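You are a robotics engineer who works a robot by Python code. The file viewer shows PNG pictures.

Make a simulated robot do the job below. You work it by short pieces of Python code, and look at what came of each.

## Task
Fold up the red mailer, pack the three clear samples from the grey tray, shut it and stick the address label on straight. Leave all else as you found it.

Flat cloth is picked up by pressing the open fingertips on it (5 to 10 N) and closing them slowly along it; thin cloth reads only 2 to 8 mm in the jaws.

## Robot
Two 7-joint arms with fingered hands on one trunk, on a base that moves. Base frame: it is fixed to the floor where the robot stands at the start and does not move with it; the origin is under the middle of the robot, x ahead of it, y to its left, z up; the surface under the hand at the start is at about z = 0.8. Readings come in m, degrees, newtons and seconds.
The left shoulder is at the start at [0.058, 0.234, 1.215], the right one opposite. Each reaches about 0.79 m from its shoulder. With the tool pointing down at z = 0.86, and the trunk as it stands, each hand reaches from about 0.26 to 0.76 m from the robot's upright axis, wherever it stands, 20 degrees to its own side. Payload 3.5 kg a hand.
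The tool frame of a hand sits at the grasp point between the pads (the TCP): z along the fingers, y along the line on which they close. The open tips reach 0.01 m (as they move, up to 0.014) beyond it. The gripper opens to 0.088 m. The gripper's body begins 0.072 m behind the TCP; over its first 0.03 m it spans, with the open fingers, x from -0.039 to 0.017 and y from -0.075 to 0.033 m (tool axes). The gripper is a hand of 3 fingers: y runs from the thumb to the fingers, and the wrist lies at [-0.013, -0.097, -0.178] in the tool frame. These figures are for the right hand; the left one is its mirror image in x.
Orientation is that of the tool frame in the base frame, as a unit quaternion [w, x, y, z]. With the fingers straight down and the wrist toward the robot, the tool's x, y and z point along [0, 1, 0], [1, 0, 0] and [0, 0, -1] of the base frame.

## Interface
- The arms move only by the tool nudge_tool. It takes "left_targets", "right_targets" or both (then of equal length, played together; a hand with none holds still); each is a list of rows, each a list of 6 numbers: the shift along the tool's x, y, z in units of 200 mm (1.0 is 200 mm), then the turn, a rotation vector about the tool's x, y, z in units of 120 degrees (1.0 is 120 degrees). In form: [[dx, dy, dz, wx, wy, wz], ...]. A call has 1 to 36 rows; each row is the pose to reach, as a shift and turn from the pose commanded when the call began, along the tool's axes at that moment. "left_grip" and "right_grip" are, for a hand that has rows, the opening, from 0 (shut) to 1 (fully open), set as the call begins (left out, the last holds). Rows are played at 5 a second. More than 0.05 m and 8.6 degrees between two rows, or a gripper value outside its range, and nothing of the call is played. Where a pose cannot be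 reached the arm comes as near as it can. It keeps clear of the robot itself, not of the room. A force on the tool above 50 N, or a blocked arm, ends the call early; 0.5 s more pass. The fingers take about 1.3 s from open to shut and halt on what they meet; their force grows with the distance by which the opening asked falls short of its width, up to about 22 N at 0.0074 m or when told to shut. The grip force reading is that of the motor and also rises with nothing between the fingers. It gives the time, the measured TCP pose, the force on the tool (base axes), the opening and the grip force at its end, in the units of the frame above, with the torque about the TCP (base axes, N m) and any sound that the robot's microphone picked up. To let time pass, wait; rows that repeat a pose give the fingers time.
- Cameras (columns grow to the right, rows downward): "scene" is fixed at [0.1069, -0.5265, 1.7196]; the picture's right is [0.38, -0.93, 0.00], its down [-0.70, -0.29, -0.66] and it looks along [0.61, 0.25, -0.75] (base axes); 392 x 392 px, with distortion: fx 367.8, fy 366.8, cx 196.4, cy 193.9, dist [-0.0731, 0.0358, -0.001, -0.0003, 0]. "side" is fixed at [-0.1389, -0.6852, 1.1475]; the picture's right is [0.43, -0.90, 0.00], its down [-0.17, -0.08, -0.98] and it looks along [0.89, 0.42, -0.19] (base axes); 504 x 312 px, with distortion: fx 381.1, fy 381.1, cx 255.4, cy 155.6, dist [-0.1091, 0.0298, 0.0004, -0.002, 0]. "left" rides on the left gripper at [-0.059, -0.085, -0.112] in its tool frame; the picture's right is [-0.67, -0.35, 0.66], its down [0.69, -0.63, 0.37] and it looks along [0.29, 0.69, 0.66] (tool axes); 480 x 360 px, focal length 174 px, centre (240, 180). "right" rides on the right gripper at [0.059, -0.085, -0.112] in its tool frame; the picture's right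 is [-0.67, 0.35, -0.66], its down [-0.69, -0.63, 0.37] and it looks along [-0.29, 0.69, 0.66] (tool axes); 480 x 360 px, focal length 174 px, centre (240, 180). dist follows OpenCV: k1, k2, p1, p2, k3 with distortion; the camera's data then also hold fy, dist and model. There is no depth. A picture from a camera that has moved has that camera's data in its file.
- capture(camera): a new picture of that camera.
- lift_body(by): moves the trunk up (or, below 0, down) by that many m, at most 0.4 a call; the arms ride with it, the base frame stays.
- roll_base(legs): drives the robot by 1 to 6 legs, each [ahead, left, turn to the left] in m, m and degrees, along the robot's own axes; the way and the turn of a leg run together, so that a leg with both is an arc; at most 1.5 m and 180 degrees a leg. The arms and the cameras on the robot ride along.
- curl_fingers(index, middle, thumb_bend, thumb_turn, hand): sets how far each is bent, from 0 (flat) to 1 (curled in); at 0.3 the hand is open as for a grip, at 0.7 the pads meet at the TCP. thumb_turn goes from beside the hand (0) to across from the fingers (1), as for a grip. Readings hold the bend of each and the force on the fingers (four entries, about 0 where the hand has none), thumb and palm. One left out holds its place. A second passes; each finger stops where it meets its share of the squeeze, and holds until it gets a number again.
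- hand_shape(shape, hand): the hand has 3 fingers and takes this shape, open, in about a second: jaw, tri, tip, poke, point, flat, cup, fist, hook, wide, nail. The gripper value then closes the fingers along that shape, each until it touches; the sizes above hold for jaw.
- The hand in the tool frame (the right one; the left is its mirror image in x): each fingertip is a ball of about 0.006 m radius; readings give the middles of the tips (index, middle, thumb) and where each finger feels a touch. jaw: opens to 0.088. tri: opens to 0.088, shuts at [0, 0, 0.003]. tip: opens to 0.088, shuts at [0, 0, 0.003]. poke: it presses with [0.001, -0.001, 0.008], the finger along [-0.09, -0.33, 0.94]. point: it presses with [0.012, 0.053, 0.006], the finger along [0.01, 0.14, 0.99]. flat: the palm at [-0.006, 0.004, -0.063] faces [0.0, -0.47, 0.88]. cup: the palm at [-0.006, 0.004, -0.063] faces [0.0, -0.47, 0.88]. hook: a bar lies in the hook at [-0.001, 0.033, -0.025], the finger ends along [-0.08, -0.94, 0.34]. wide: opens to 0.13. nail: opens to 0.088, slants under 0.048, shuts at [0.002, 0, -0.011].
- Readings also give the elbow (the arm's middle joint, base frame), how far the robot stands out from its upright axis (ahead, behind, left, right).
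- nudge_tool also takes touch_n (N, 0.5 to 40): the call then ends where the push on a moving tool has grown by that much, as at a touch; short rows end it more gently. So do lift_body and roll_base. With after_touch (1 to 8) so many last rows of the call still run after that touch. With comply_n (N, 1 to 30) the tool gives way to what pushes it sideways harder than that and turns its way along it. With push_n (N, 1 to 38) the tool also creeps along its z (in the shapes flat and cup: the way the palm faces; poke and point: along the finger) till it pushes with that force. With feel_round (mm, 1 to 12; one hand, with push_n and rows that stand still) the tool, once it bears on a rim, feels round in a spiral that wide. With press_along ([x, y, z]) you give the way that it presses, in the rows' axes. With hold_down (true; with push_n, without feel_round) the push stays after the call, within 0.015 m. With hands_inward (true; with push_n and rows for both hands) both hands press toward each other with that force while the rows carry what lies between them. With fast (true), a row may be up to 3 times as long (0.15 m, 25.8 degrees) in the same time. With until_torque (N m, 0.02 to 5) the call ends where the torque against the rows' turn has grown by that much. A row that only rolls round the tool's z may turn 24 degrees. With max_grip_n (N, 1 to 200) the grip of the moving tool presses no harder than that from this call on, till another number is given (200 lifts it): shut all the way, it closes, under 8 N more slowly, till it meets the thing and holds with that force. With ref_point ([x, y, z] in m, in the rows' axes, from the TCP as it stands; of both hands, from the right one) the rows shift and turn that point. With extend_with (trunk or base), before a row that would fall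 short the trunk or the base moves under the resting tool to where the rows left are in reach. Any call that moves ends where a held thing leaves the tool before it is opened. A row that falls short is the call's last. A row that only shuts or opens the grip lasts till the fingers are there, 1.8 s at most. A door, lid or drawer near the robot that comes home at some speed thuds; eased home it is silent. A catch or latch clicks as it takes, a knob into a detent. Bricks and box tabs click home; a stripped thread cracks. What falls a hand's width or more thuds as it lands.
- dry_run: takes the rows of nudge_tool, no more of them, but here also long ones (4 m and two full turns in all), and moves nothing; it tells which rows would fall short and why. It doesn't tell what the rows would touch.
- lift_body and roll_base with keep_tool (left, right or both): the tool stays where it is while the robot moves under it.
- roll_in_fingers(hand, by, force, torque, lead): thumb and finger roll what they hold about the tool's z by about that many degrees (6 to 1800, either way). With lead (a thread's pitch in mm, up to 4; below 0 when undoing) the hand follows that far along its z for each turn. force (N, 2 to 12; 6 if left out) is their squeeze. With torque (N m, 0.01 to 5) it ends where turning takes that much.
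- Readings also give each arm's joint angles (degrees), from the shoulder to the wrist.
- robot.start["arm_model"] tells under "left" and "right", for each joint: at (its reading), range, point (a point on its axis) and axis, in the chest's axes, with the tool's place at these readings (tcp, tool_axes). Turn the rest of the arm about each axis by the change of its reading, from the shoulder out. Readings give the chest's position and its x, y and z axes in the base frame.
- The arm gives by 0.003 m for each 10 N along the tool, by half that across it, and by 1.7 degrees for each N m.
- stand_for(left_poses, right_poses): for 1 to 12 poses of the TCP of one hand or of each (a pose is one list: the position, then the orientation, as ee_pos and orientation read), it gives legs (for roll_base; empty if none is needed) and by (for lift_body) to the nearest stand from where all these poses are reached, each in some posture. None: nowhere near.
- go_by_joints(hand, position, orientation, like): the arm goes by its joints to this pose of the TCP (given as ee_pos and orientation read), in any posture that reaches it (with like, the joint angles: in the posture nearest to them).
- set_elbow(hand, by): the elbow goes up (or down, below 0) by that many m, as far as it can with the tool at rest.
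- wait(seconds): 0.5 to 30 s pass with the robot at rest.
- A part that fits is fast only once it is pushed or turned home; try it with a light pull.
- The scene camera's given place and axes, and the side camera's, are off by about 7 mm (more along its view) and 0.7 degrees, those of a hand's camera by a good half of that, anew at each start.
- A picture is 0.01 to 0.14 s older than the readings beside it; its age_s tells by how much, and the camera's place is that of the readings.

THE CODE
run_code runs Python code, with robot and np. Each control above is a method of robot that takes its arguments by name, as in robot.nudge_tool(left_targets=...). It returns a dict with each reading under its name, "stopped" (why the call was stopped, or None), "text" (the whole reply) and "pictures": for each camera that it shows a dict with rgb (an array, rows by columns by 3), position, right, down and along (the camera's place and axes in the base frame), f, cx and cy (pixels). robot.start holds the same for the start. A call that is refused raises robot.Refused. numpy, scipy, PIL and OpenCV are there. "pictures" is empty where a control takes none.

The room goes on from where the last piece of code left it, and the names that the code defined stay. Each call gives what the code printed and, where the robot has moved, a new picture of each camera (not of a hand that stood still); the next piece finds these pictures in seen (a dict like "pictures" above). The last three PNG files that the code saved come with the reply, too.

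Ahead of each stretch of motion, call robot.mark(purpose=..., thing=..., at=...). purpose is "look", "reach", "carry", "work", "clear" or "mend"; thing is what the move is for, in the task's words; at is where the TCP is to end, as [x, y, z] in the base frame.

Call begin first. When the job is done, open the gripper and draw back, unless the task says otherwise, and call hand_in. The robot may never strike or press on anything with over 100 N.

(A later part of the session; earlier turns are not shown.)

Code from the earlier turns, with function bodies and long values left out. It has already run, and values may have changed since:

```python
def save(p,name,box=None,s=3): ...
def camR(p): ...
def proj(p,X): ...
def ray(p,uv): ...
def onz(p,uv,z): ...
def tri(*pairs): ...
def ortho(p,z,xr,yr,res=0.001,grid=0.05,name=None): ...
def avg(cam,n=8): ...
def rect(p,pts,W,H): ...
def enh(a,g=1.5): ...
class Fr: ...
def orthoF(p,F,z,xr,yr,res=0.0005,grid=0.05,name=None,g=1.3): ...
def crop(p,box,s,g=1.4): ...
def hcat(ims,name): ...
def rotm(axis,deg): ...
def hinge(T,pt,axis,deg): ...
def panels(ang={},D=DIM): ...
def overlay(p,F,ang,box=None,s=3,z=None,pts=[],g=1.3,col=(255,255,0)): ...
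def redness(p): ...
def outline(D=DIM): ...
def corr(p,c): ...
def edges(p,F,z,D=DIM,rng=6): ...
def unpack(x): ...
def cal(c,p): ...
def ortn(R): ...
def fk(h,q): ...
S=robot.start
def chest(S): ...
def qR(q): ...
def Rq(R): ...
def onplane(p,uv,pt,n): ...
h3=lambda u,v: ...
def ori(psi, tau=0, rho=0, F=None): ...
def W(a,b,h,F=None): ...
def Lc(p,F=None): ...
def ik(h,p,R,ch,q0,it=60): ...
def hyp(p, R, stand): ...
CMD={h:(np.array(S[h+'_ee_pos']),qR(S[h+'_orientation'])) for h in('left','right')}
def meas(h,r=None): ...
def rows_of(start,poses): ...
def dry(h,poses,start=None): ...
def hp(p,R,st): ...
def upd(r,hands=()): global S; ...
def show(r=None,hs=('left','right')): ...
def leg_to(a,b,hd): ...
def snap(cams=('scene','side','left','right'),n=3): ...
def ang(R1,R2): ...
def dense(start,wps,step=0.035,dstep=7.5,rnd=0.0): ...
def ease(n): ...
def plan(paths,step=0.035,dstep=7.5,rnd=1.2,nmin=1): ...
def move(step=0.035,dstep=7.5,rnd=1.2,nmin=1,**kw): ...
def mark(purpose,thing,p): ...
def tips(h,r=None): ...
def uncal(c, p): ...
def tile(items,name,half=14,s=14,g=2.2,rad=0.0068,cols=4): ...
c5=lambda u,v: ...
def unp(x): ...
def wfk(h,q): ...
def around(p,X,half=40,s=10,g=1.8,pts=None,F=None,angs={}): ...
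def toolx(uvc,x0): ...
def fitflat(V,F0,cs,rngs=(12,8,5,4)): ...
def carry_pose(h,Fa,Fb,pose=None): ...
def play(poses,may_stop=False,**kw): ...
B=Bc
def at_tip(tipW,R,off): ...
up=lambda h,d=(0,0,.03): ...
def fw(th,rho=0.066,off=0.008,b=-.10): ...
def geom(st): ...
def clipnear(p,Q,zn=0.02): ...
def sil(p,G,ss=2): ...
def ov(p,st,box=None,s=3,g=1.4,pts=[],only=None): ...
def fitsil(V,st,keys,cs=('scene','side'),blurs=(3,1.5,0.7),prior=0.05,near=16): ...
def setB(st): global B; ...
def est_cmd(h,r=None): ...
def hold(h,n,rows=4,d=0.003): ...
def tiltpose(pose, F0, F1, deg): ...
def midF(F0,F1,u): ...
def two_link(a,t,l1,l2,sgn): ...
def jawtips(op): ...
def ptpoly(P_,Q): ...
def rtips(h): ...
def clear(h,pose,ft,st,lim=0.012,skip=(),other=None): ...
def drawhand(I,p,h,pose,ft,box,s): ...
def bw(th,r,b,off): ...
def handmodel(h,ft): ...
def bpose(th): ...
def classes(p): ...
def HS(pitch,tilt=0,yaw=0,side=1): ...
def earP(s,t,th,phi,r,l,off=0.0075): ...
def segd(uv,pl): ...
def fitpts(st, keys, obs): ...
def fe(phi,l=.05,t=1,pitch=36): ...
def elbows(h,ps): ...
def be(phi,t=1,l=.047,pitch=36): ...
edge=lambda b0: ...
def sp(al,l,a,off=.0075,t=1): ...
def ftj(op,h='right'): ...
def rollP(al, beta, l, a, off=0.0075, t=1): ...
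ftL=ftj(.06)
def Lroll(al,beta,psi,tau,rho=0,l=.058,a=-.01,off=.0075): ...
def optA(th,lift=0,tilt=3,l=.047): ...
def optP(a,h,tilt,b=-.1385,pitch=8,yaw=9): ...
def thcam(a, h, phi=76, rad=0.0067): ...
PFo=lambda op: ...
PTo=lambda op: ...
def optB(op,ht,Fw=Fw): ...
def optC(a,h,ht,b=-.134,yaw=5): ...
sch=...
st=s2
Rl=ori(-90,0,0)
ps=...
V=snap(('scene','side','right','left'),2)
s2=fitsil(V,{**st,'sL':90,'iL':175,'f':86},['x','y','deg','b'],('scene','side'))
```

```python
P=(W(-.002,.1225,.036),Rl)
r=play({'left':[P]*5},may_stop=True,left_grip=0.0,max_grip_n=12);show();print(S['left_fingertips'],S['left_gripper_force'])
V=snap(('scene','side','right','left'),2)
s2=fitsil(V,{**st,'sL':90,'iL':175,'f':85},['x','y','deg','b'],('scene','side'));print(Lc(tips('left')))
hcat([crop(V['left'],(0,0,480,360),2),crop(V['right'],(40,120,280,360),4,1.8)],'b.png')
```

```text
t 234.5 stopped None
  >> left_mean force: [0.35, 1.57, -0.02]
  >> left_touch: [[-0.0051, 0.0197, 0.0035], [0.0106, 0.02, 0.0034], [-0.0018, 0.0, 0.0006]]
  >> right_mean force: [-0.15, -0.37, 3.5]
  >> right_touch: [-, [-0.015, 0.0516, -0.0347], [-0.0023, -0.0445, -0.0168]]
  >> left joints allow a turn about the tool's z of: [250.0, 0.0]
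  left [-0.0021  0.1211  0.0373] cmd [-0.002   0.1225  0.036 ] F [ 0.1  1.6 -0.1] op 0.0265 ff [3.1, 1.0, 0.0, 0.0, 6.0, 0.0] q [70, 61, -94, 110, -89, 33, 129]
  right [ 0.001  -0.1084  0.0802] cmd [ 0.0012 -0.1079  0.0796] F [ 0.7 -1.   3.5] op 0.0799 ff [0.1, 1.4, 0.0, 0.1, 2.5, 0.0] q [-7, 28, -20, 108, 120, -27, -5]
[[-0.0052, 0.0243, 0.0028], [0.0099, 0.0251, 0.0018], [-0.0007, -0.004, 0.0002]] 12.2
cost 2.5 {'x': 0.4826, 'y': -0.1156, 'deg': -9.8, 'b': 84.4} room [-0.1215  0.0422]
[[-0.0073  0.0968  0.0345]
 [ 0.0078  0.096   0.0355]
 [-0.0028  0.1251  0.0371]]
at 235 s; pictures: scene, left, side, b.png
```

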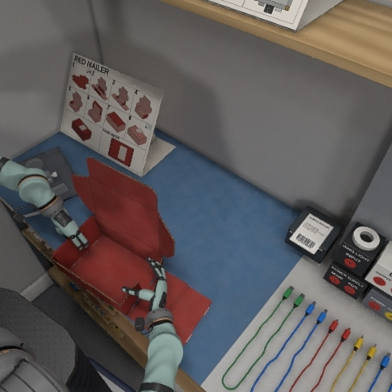

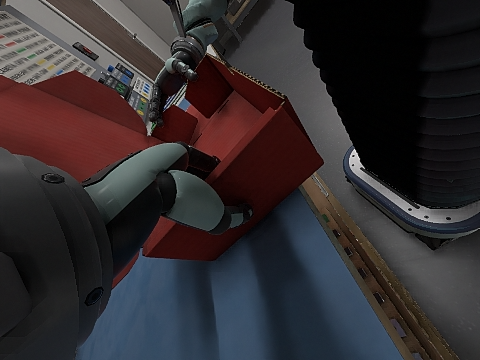

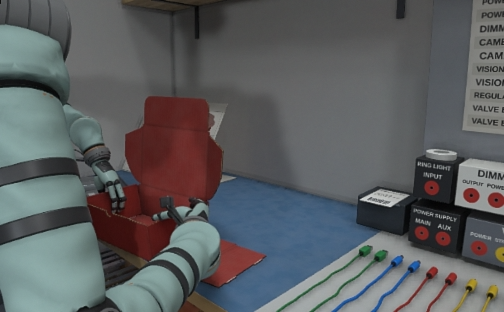

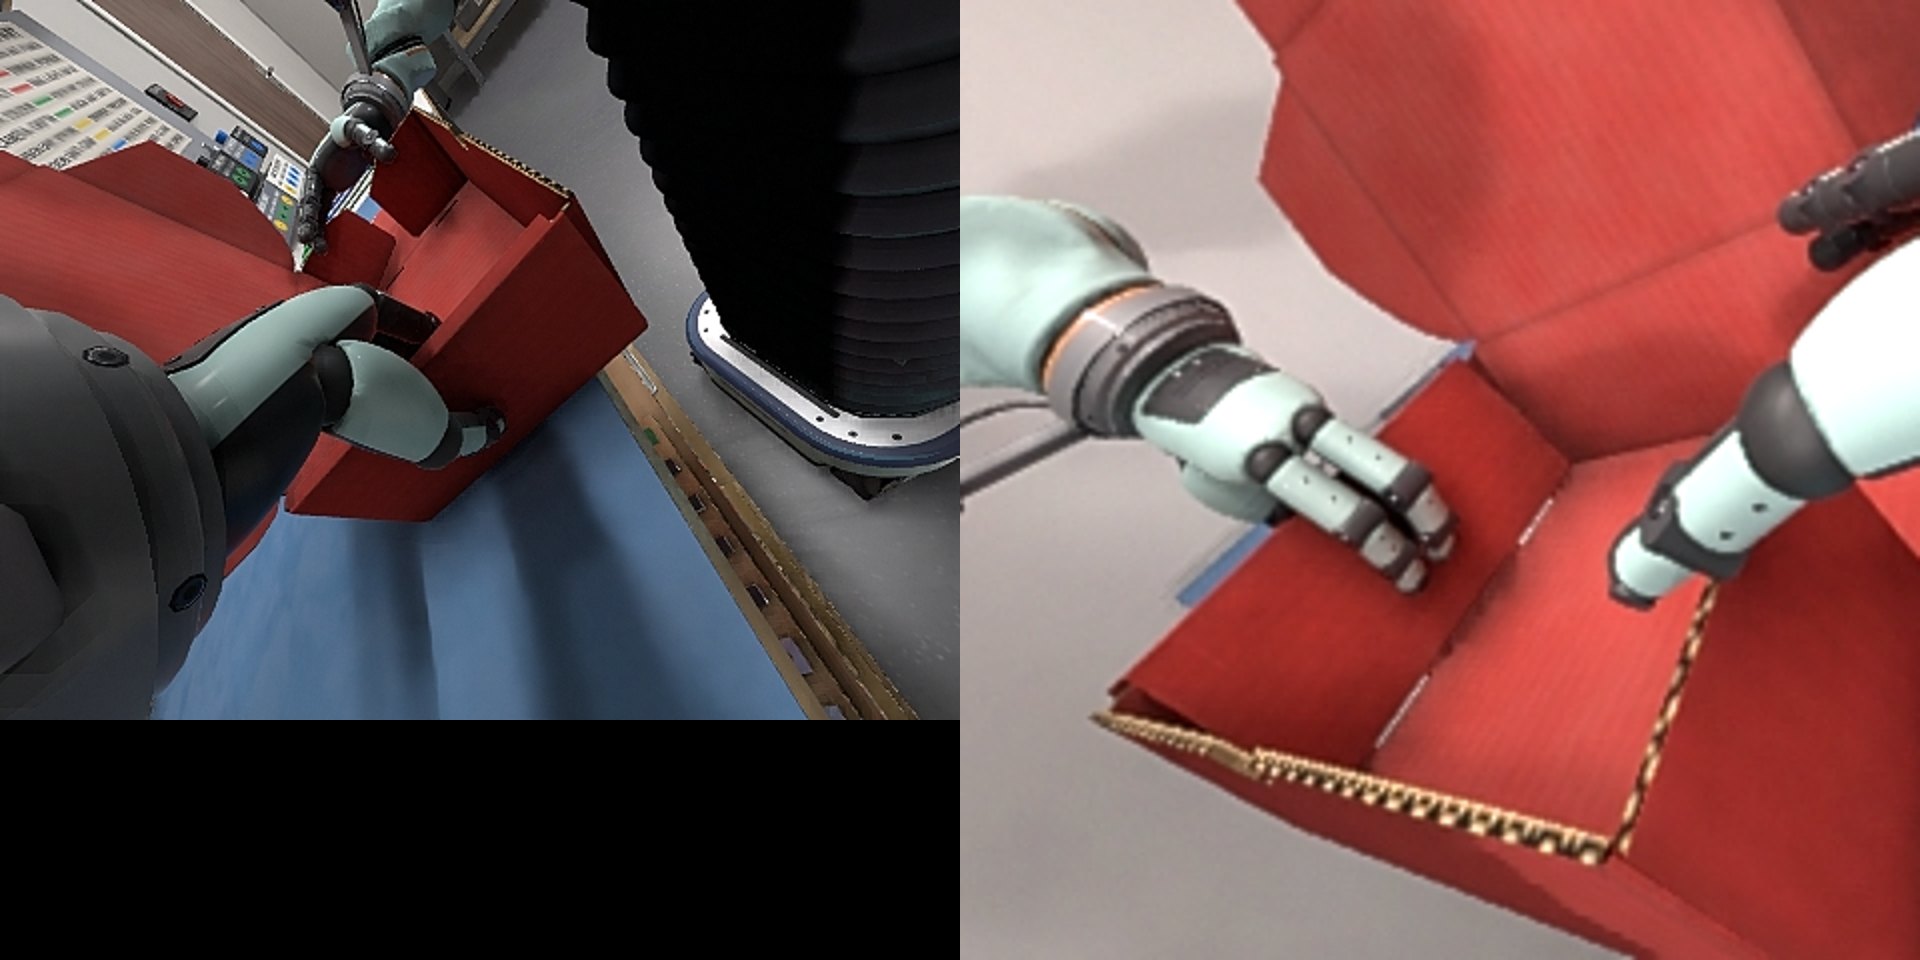

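```python
P=(W(-.002,.1215,.035),Rl)
r=play({'left':[P]*5},may_stop=True,left_grip=0.0,max_grip_n=200);show();print(S['left_fingertips'],S['left_gripper_force'])
V=snap(('scene','side','right','left'),2)
s2=fitsil(V,{**st,'sL':90,'iL':175,'f':85},['x','y','deg','b'],('scene','side'));print(Lc(tips('left')))
hcat([crop(V['left'],(0,0,480,360),2),crop(V['right'],(40,120,280,360),4,1.8)],'b.png')
```

```text
t 236.6 stopped None
  >> left_mean force: [-0.06, 0.99, -0.05]
  >> left_touch: [[-0.0055, 0.0153, 0.0024], [0.0088, 0.0152, 0.0021], [-0.0015, 0.0056, 0.0]]
  >> right_mean force: [-0.2, -0.25, 3.88]
  >> right_touch: [-, [-0.0139, 0.0524, -0.0341], [-0.0028, -0.045, -0.017]]
  >> left joints allow a turn about the tool's z of: [250.0, 0.0]
  left [-0.0021  0.1196  0.0347] cmd [-0.002   0.1215  0.035 ] F [-0.6  0.8  0. ] op 0.0133 ff [10.4, 4.7, 0.1, 0.0, 16.2, 0.0] q [70, 61, -94, 110, -89, 33, 129]
  right [ 0.0008 -0.1084  0.0803] cmd [ 0.0012 -0.1079  0.0796] F [ 0.3 -0.7  5.1] op 0.0808 ff [0.0, 2.0, 0.0, 0.0, 2.2, 0.0] q [-7, 28, -20, 108, 120, -27, -5]
[[-0.0051, 0.0176, 0.003], [0.0083, 0.0191, 0.0026], [-0.0013, 0.0011, -0.0002]] 22.2
cost 2.0 {'x': 0.482, 'y': -0.1229, 'deg': -9.4, 'b': 84.8} room [-0.1201  0.035 ]
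[[-0.0072  0.102   0.0317]
 [ 0.0062  0.1005  0.0321]
 [-0.0034  0.1185  0.0349]]
at 237 s; pictures: scene, left, side, b.png
```

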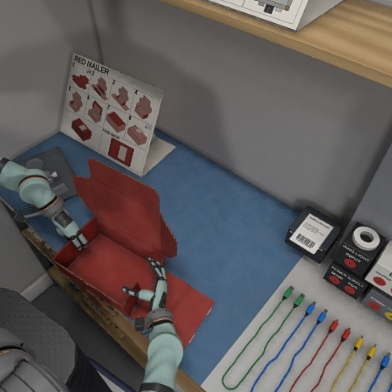

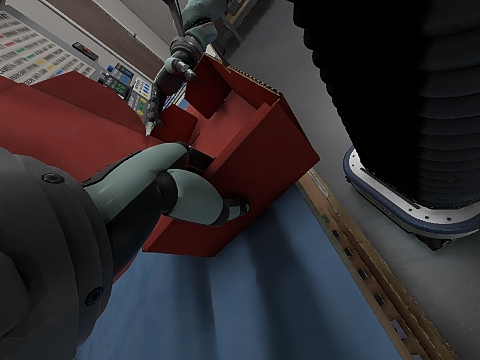

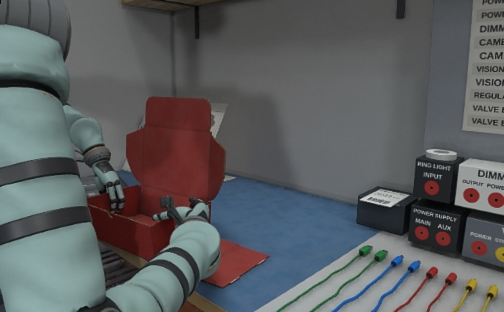

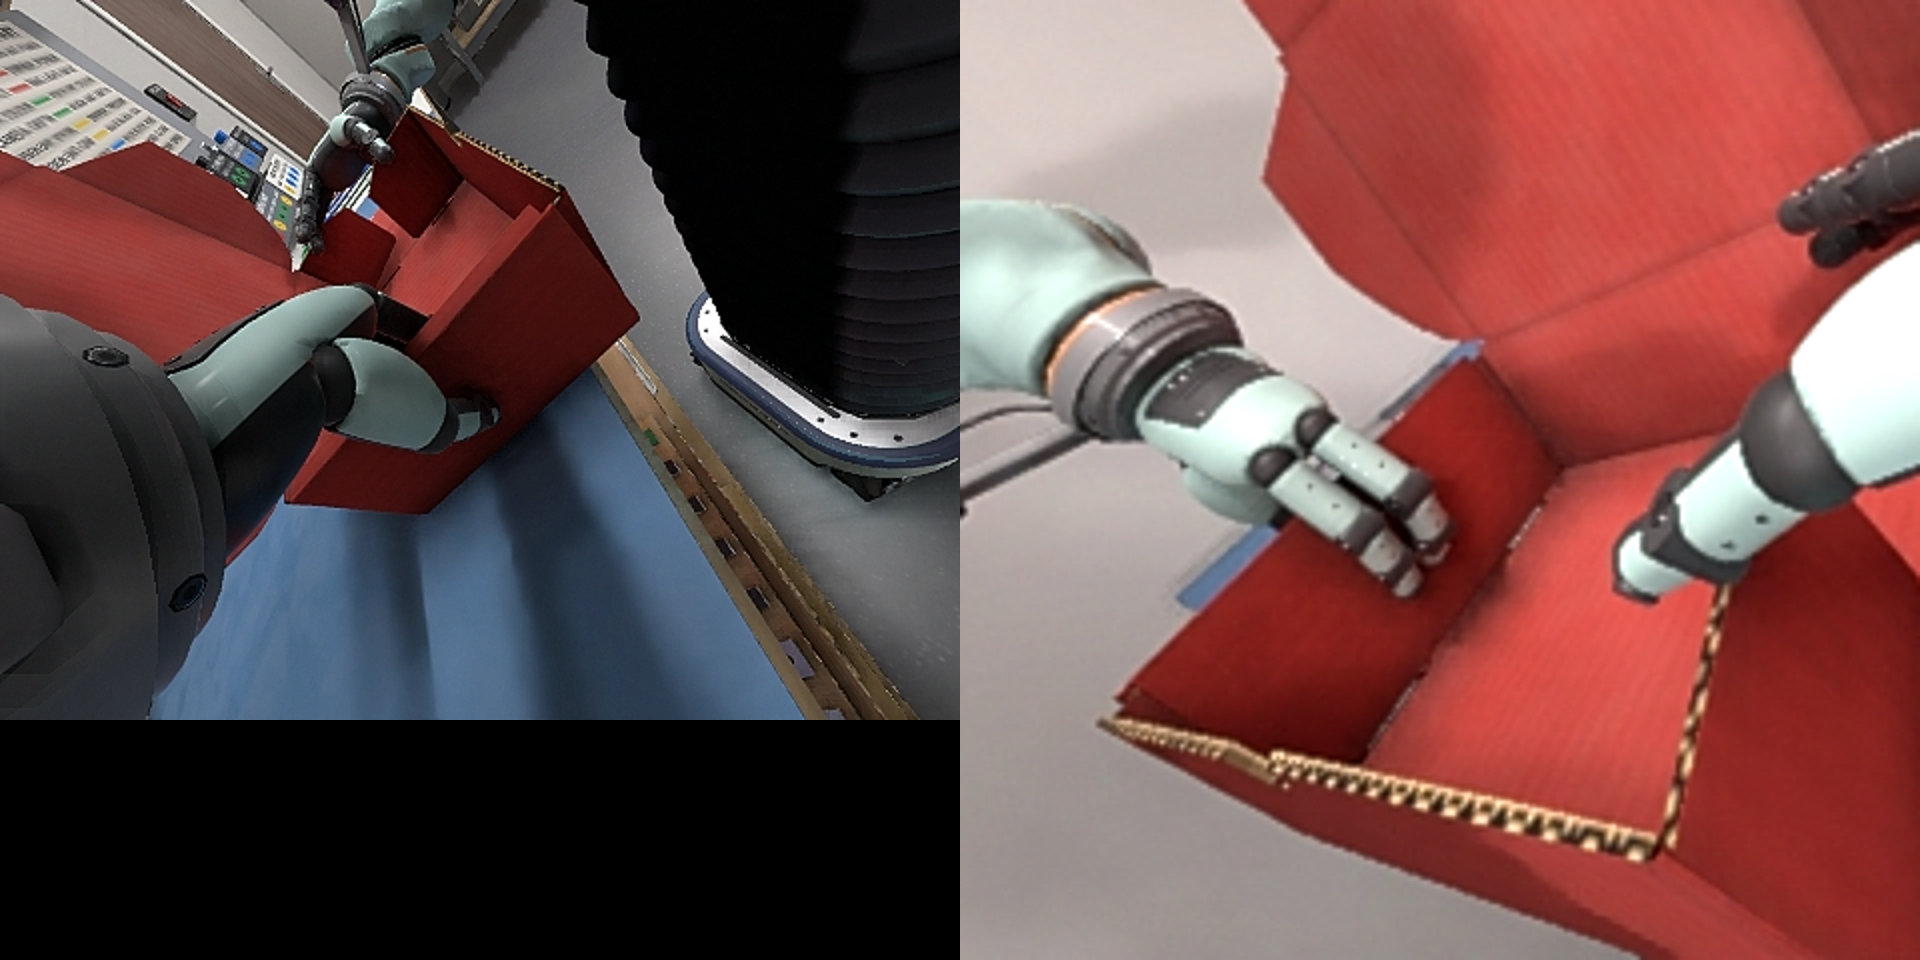

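```python
print([l for l in S['text'].split('\n') if 'sound' in l.lower() or 'click' in l.lower() or 'heard' in l.lower()],[k for k in S.keys()])
st={**s2,'iL':180};setB(st)
pr=cal('right',avg('right',6));ps_=cal('scene',avg('scene',6))
hcat([crop(pr,(125,215,205,320),9,2.2),crop(ps_,(45,220,115,280),14,2.2)],'a.png')
```

```text
[] ['stopped', 'text', 'time_s', 'left_ee_pos', 'left_orientation', 'left_ft_force', 'left_mean force', 'left_ft_torque', 'left_opening', 'left_gripper_force', 'left_shape', 'left_bend', 'left_finger forces', 'left_fingertips', 'left_touch', 'left_joint angles', 'left_elbow', 'right_ee_pos', 'right_orientation', 'right_ft_force', 'right_mean force', 'right_ft_torque', 'right_opening', 'right_gripper_force', 'right_shape', 'right_bend', 'right_finger forces', 'right_fingertips', 'right_touch', 'right_joint angles', 'right_elbow', "left joints allow a turn about the tool's z of", 'trunk travel left (down, up)', 'robot x, y, heading', 'stands out', 'chest position', 'chest axes', 'pictures']
at 237 s; pictures: a.png
```

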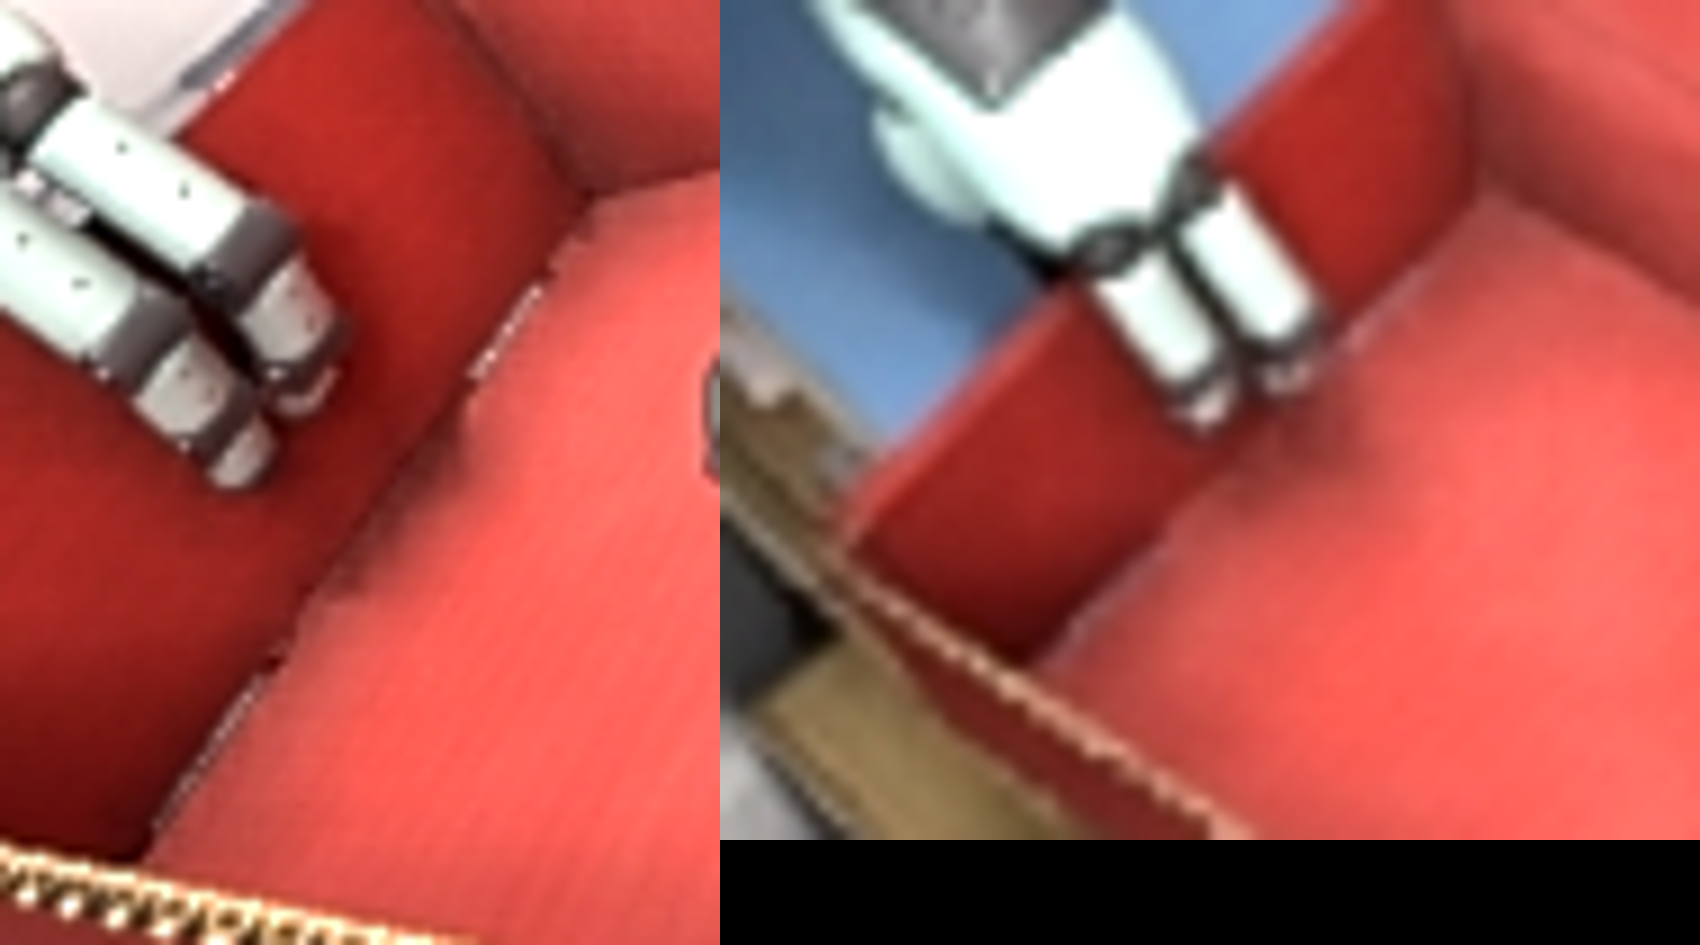

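```python
mark('work','press the left inner wall of the red mailer down till its tabs click',CMD['left'][0]-[0,0,.006])
r=upd(robot.nudge_tool(left_targets=[[0,0,.001/.2,0,0,0]]*5,push_n=22));CMD['left']=est_cmd('left');show();print(S['left_fingertips'],S['left_gripper_force'])
pr=cal('right',avg('right',4));ps_=cal('scene',avg('scene',4))
hcat([crop(pr,(125,215,205,320),9,2.2),crop(ps_,(45,220,115,280),14,2.2)],'a.png')
```

```text
t 238.3 stopped None
  >> left_mean force: [-0.29, 3.24, 18.42]
  >> left_touch: [[-0.0044, 0.015, 0.002], [0.0082, 0.0151, 0.0021], [-0.0016, 0.0057, -0.0007]]
  >> right_mean force: [0.69, 0.02, 3.25]
  >> right_touch: [-, [-0.0149, 0.0522, -0.0333], [-0.0022, -0.044, -0.0157]]
  >> left joints allow a turn about the tool's z of: [250.0, 0.0]
  left [-0.0013  0.1282  0.032 ] cmd [-0.0009  0.1277  0.0261] F [-2.2  3.3 19.7] op 0.0145 ff [12.8, 6.5, 0.0, 0.1, 23.0, 0.0] q [69, 61, -94, 109, -88, 32, 127]
  right [-0.0026 -0.0983  0.0824] cmd [-0.0011 -0.0978  0.0796] F [-1.   0.3  3.4] op 0.0813 ff [0.0, 2.4, 0.0, 0.0, 0.9, 0.0] q [-7, 28, -20, 108, 121, -28, -5]
[[-0.0049, 0.0183, 0.0019], [0.0083, 0.0191, 0.0026], [-0.0013, 0.0011, -0.0002]] 21.4
at 239 s; pictures: scene, left, side, a.png
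```

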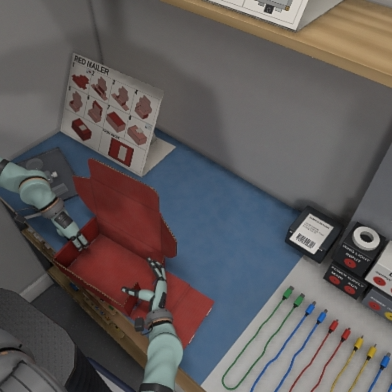

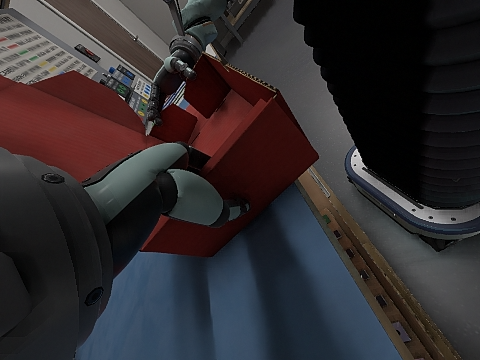

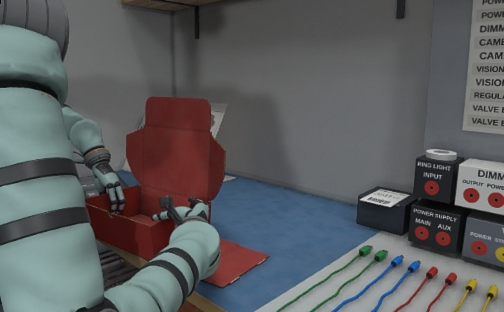

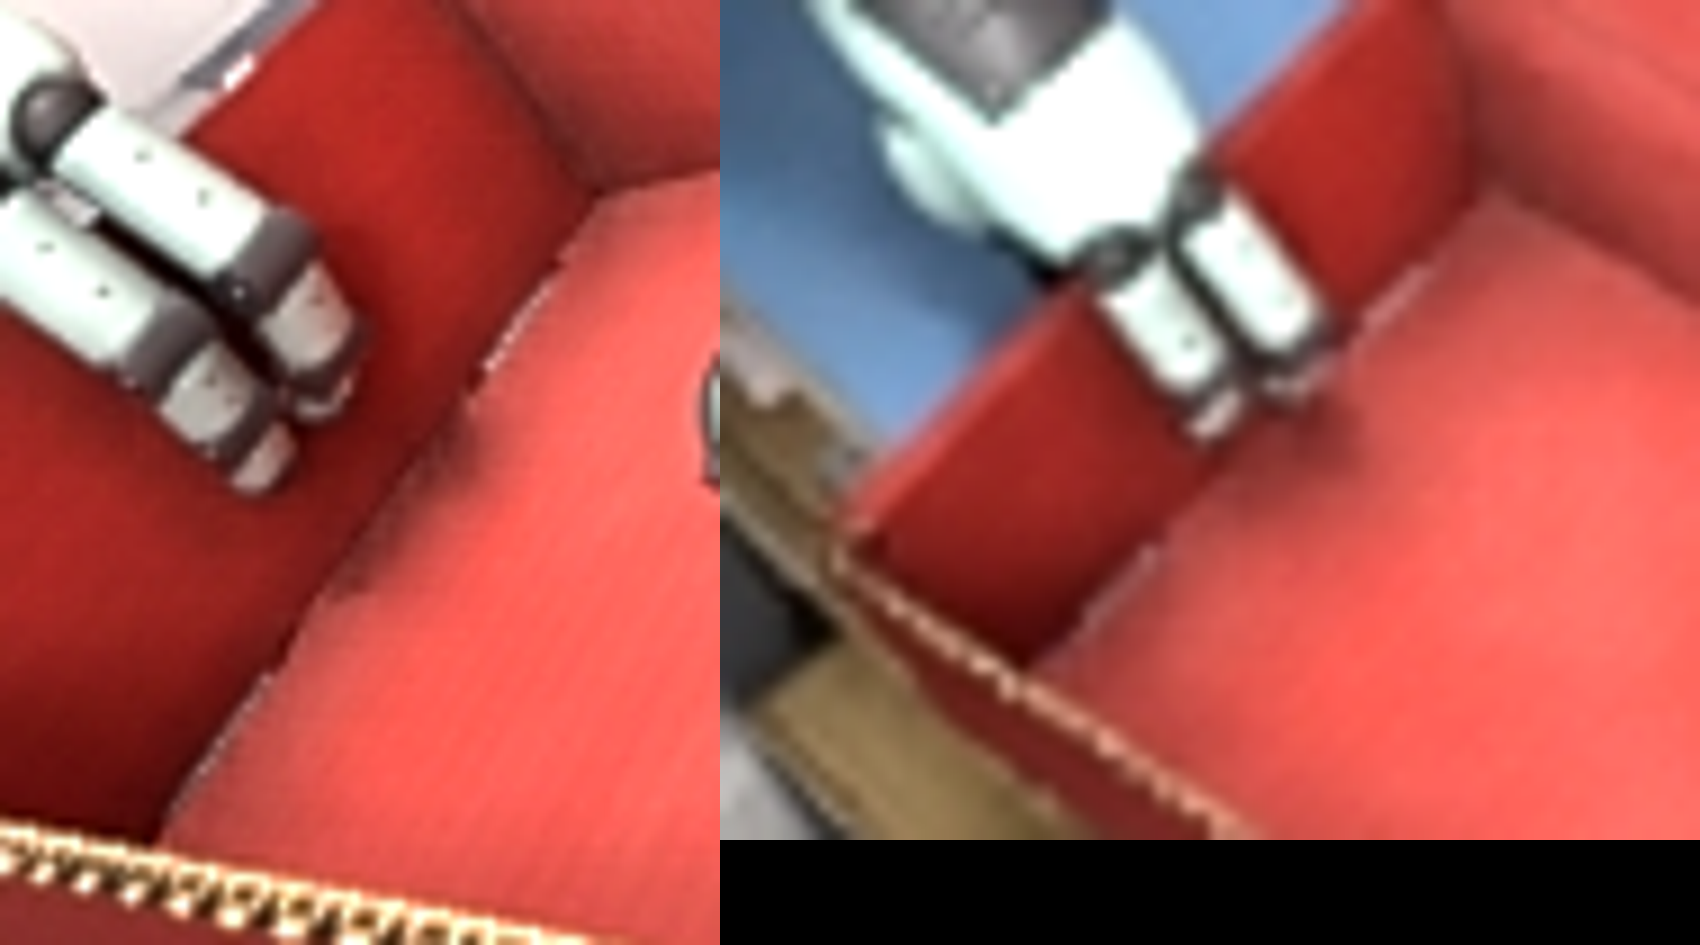

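```python
V=snap(('scene','side','right','left'),6)
s2=fitsil(V,{**st,'f':85},['x','y','deg','b'],('scene','side'))
print(robot.capture(camera='left')['text'][:300])
hcat([crop(V['left'],(235,70,315,150),11,2.4),ov(V['left'],s2,(235,70,315,150),11,2.4)],'a.png')
hcat([crop(V['right'],(60,270,160,330),9,2.2),ov(V['right'],s2,(60,270,160,330),9,2.2)],'b.png')
hcat([crop(V['side'],(80,180,150,240),13,2.2),ov(V['side'],s2,(80,180,150,240),13,2.2)],'c.png')
```

```text
cost 1.9 {'x': 0.4818, 'y': -0.1227, 'deg': -9.4, 'b': 84.9} room [-0.1204  0.0351]
taken
at 239 s; pictures: a.png, b.png, c.png
```

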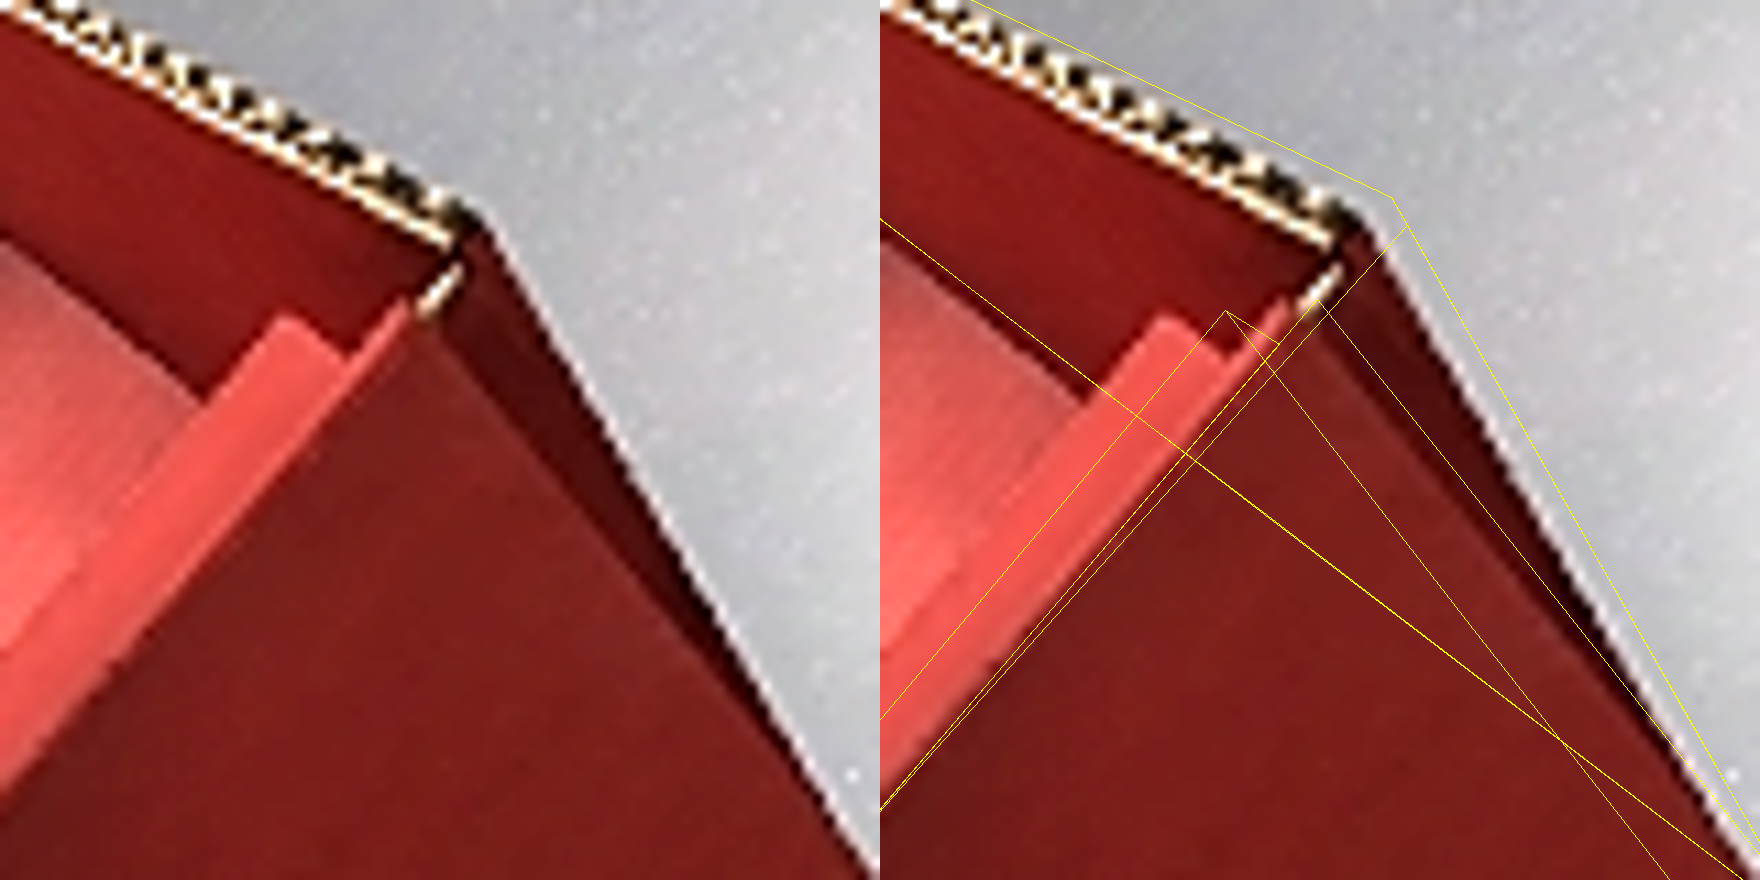

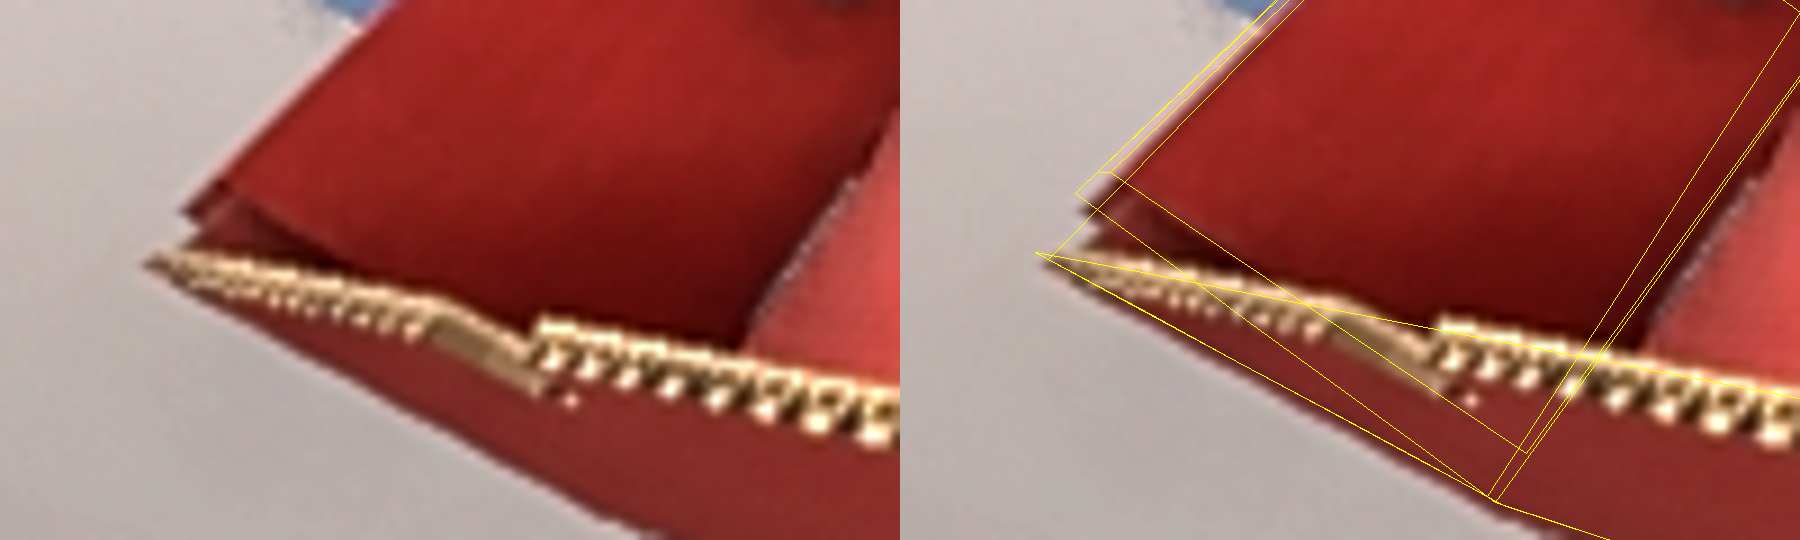

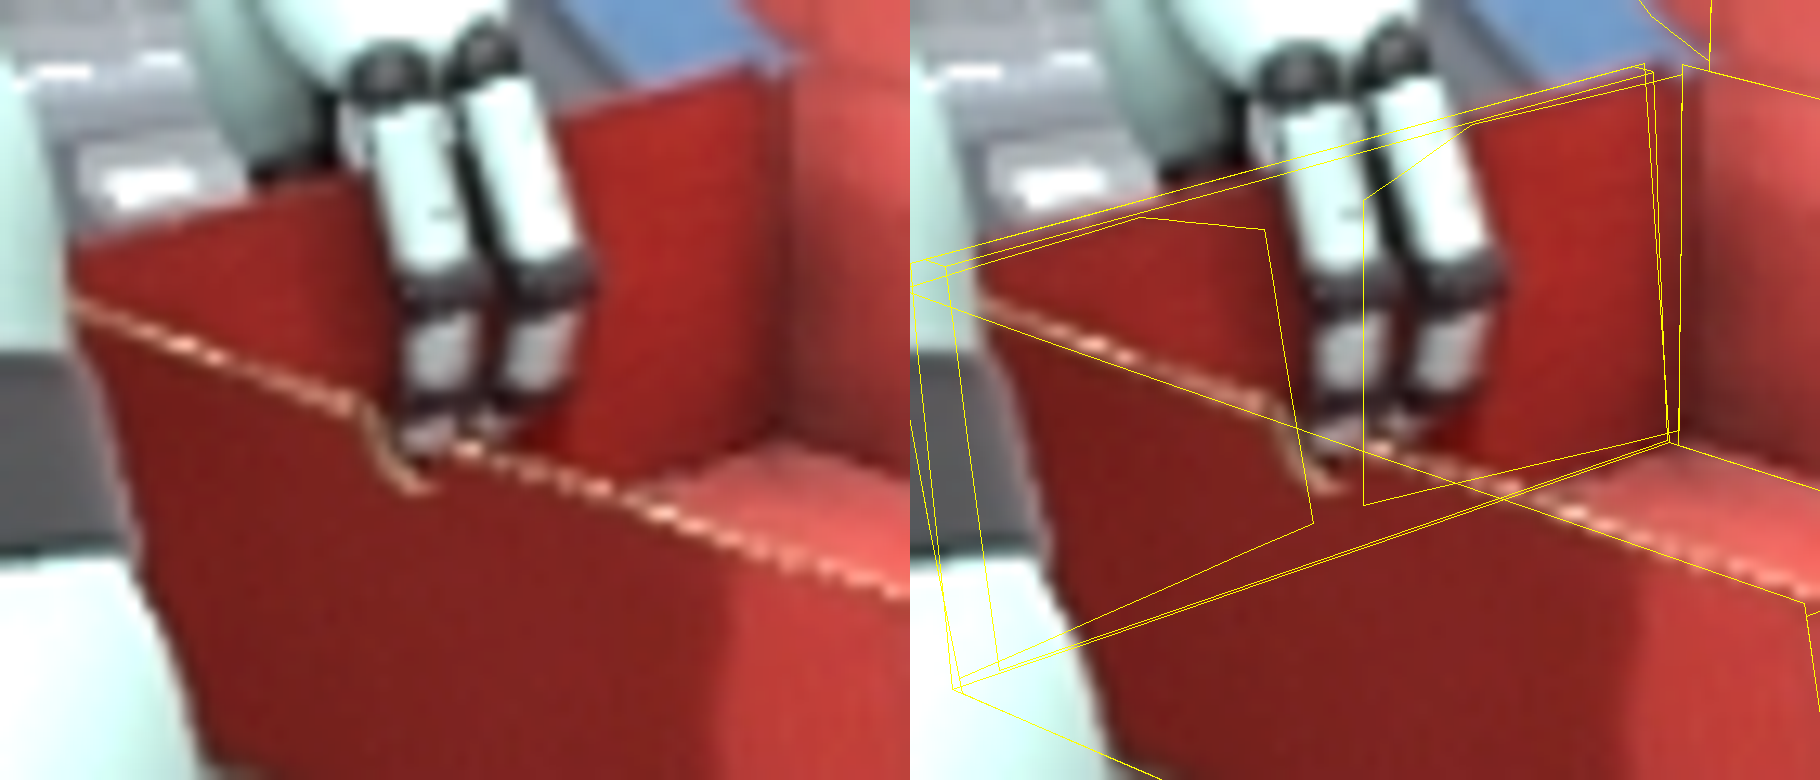

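```python
r=upd(robot.nudge_tool(left_targets=[[0,0,.0005/.2,0,0,0]]*9,push_n=28,left_grip=0.0,max_grip_n=14));CMD['left']=est_cmd('left');show();print(S['left_fingertips'],S['left_gripper_force'])
pr=cal('right',avg('right',4));ps_=cal('scene',avg('scene',4))
hcat([crop(pr,(125,215,205,320),9,2.2),crop(ps_,(45,220,115,280),14,2.2)],'a.png')
```

```text
t 240.9 stopped None
  >> left_mean force: [0.28, 3.24, 18.76]
  >> left_touch: [[-0.0042, 0.0152, 0.0029], [0.0103, 0.0152, 0.0024], [-0.0013, 0.0053, 0.0006]]
  >> right_mean force: [0.06, -0.05, 2.93]
  >> right_touch: [-, [-0.0154, 0.0516, -0.0342], [-0.0025, -0.0444, -0.0173]]
  >> left joints allow a turn about the tool's z of: [250.0, 0.0]
  >> heard: click, click
  left [-0.0022  0.1284  0.0163] cmd [-0.0022  0.1276  0.0087] F [ 0.1  4.7 25.4] op 0.0133 ff [6.4, 3.0, 0.0, 0.1, 13.5, 13.4] q [67, 59, -94, 107, -88, 32, 126]
  right [-0.0031 -0.0984  0.0826] cmd [-0.0011 -0.0978  0.0796] F [-0.3  0.5  2.1] op 0.082 ff [0.0, 1.3, 0.0, 0.1, 1.9, 0.0] q [-7, 28, -20, 108, 121, -28, -5]
[[-0.0051, 0.0186, 0.003], [0.0097, 0.0188, 0.0016], [-0.0015, 0.0011, -0.0005]] 14.1
at 241 s; pictures: scene, left, side, a.png
```

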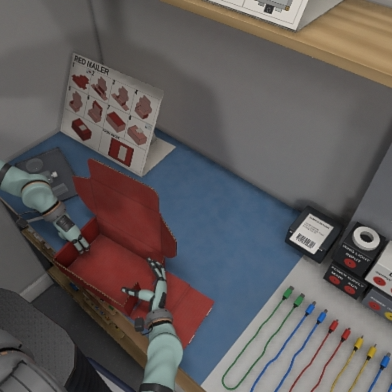

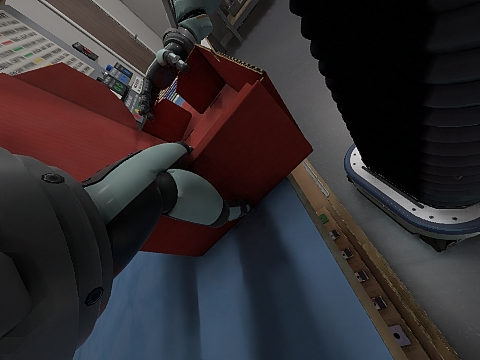

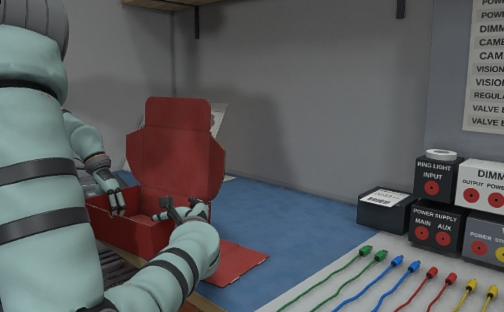

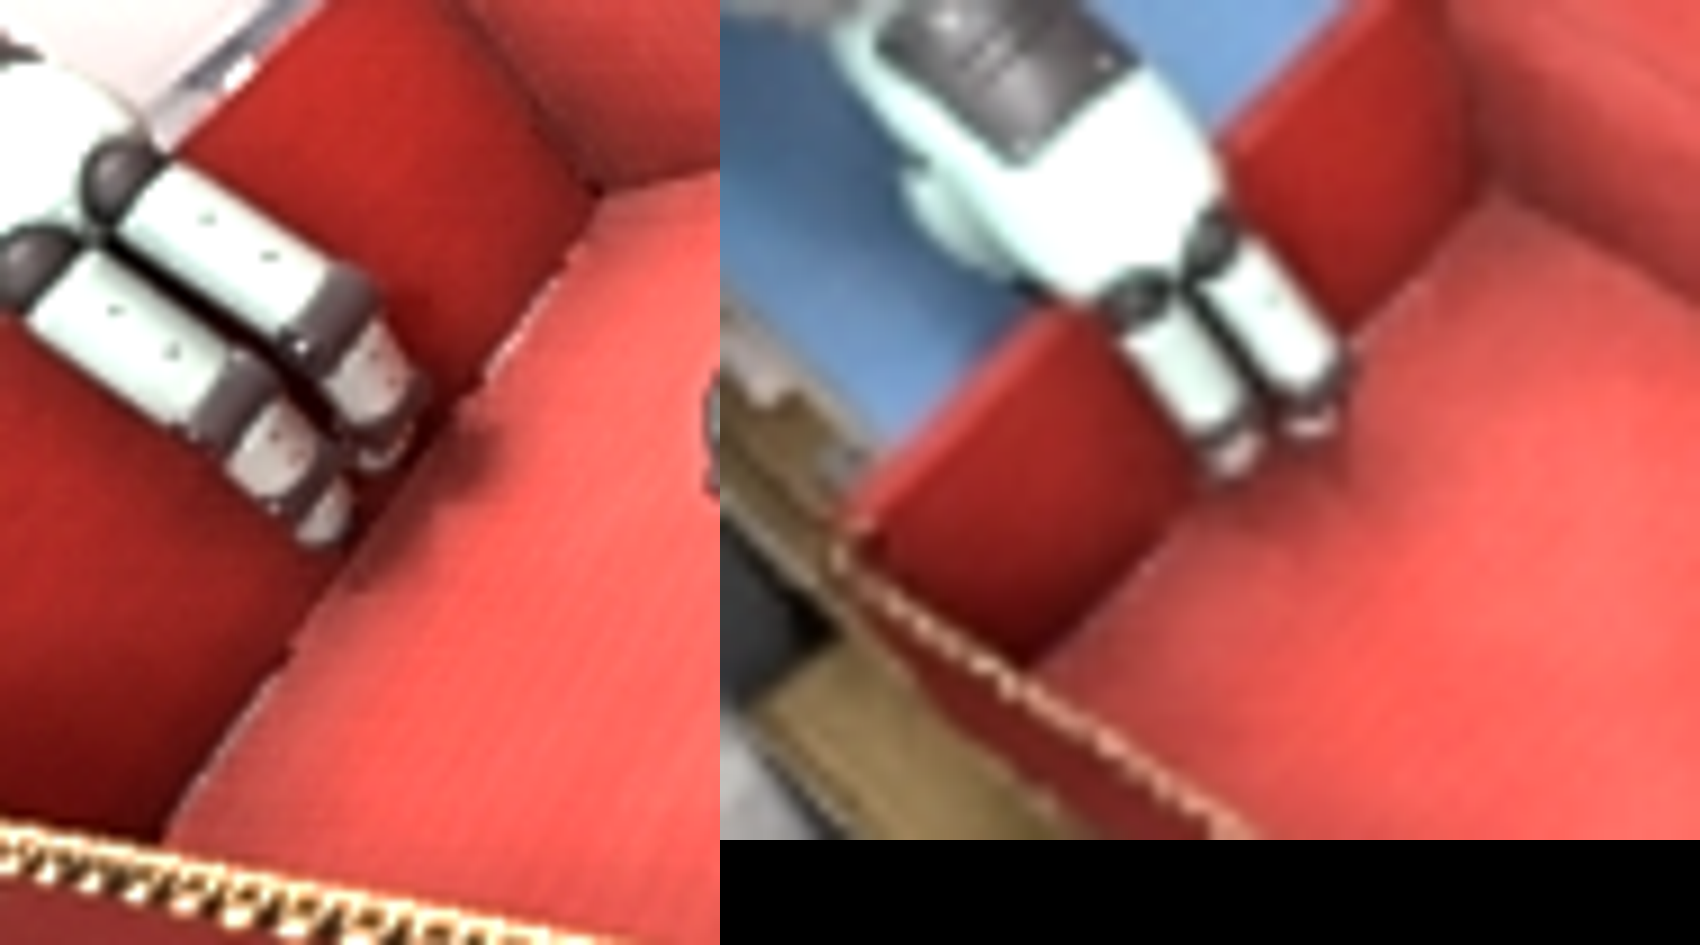

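```python
st={**s2,'f':85,'wR':22,'fR':88,'bR':72};setB(st)
def wingP(t,phi,s,w,off,b=None,lid=None):
    b=st['b'] if b is None else b;lid=st.get('lid',0) if lid is None else lid
    th=np.radians(b+lid);ph=np.radians(phi);U=np.array([np.cos(th),0,np.sin(th)]);N=np.array([-np.sin(th),0,np.cos(th)]);E0=np.array([0,t,0.])
    o=np.array([.0795+.078*np.cos(np.radians(b)),t*.1125,.0015+.078*np.sin(np.radians(b))])
    return W(*(o+s*U+w*(np.cos(ph)*E0+np.sin(ph)*N)+off*(-np.sin(ph)*E0+np.cos(ph)*N)))
IX=np.array([.005,.05,.002]);ft1=jawtips(.084)
CMD['right']=meas('right')
c0=CMD['right']
way=[(c0[0]+B.v([-.003,-.003,.02]),HS(10,0,8)),at_tip(wingP(-1,24,.06,.046,.024),HS(16,4,20),IX),at_tip(wingP(-1,22,.066,.046,.009),HS(16,4,22),IX)]
ps=plan({'right':way},step=.025,dstep=5,rnd=.6)['right']
pw=[at_tip(wingP(-1,ph,.066,.047,.0075),HS(16,4,22),IX) for ph in(10,-4,-18,-30,-38)]
for P in ps: print(Lc(P[0]),clear('right',P,ft1,st,lim=.012))
for ph,P in zip((10,-4,-18,-30,-38),pw): print(ph,Lc(P[0]),clear('right',P,ft1,{**st,'wR':ph},lim=.012))
print(dry('right',ps+pw)['text'][:80],[e[1].round().tolist() for e in elbows('right',ps+pw)][::3])
```

```text
[-0.0041 -0.1     0.0918] {'thumb/fR': 5, 'thumbtip/fR': 5, 'middle/bR': 5, 'middletip/bR': 2}
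[-0.0044 -0.1051  0.1058] {}
[-0.0014 -0.1147  0.1179] {}
[ 0.002  -0.1248  0.1297] {}
[ 0.0114 -0.1338  0.1391] {'index/wR': 11, 'indextip/wR': 8, 'middletip/wR': 8}
[ 0.0204 -0.1369  0.1414] {'index/wR': 6, 'indextip/wR': -1, 'middle/wR': 12, 'middletip/wR': -1}
10 [ 0.0304 -0.1426  0.1403] {'index/wR': 10, 'indextip/wR': 2, 'middletip/wR': 1}
-4 [ 0.0417 -0.1451  0.1391] {'indextip/wR': 1, 'middletip/wR': 1}
-18 [ 0.0532 -0.1447  0.1379] {'indextip/wR': 1, 'middletip/wR': 2}
-30 [ 0.0628 -0.1421  0.1368] {'indextip/wR': 0, 'middletip/wR': 2}
-38 [ 0.0688 -0.1393  0.1362] {'indextip/wR': 0, 'middletip/wR': 2}
every row is in reach
right fingertips at the last pose, as now bent (base frame [[-6.0, 33.0, -23.0, 112.0, 115.0, -20.0, 2.0], [15.0, 65.0, -55.0, 127.0, 119.0, 31.0, -7.0], [19.0, 67.0, -55.0, 127.0, 125.0, 36.0, -11.0], [24.0, 65.0, -56.0, 121.0, 128.0, 33.0, -9.0]]
at 241 s; pictures: scene, side
```

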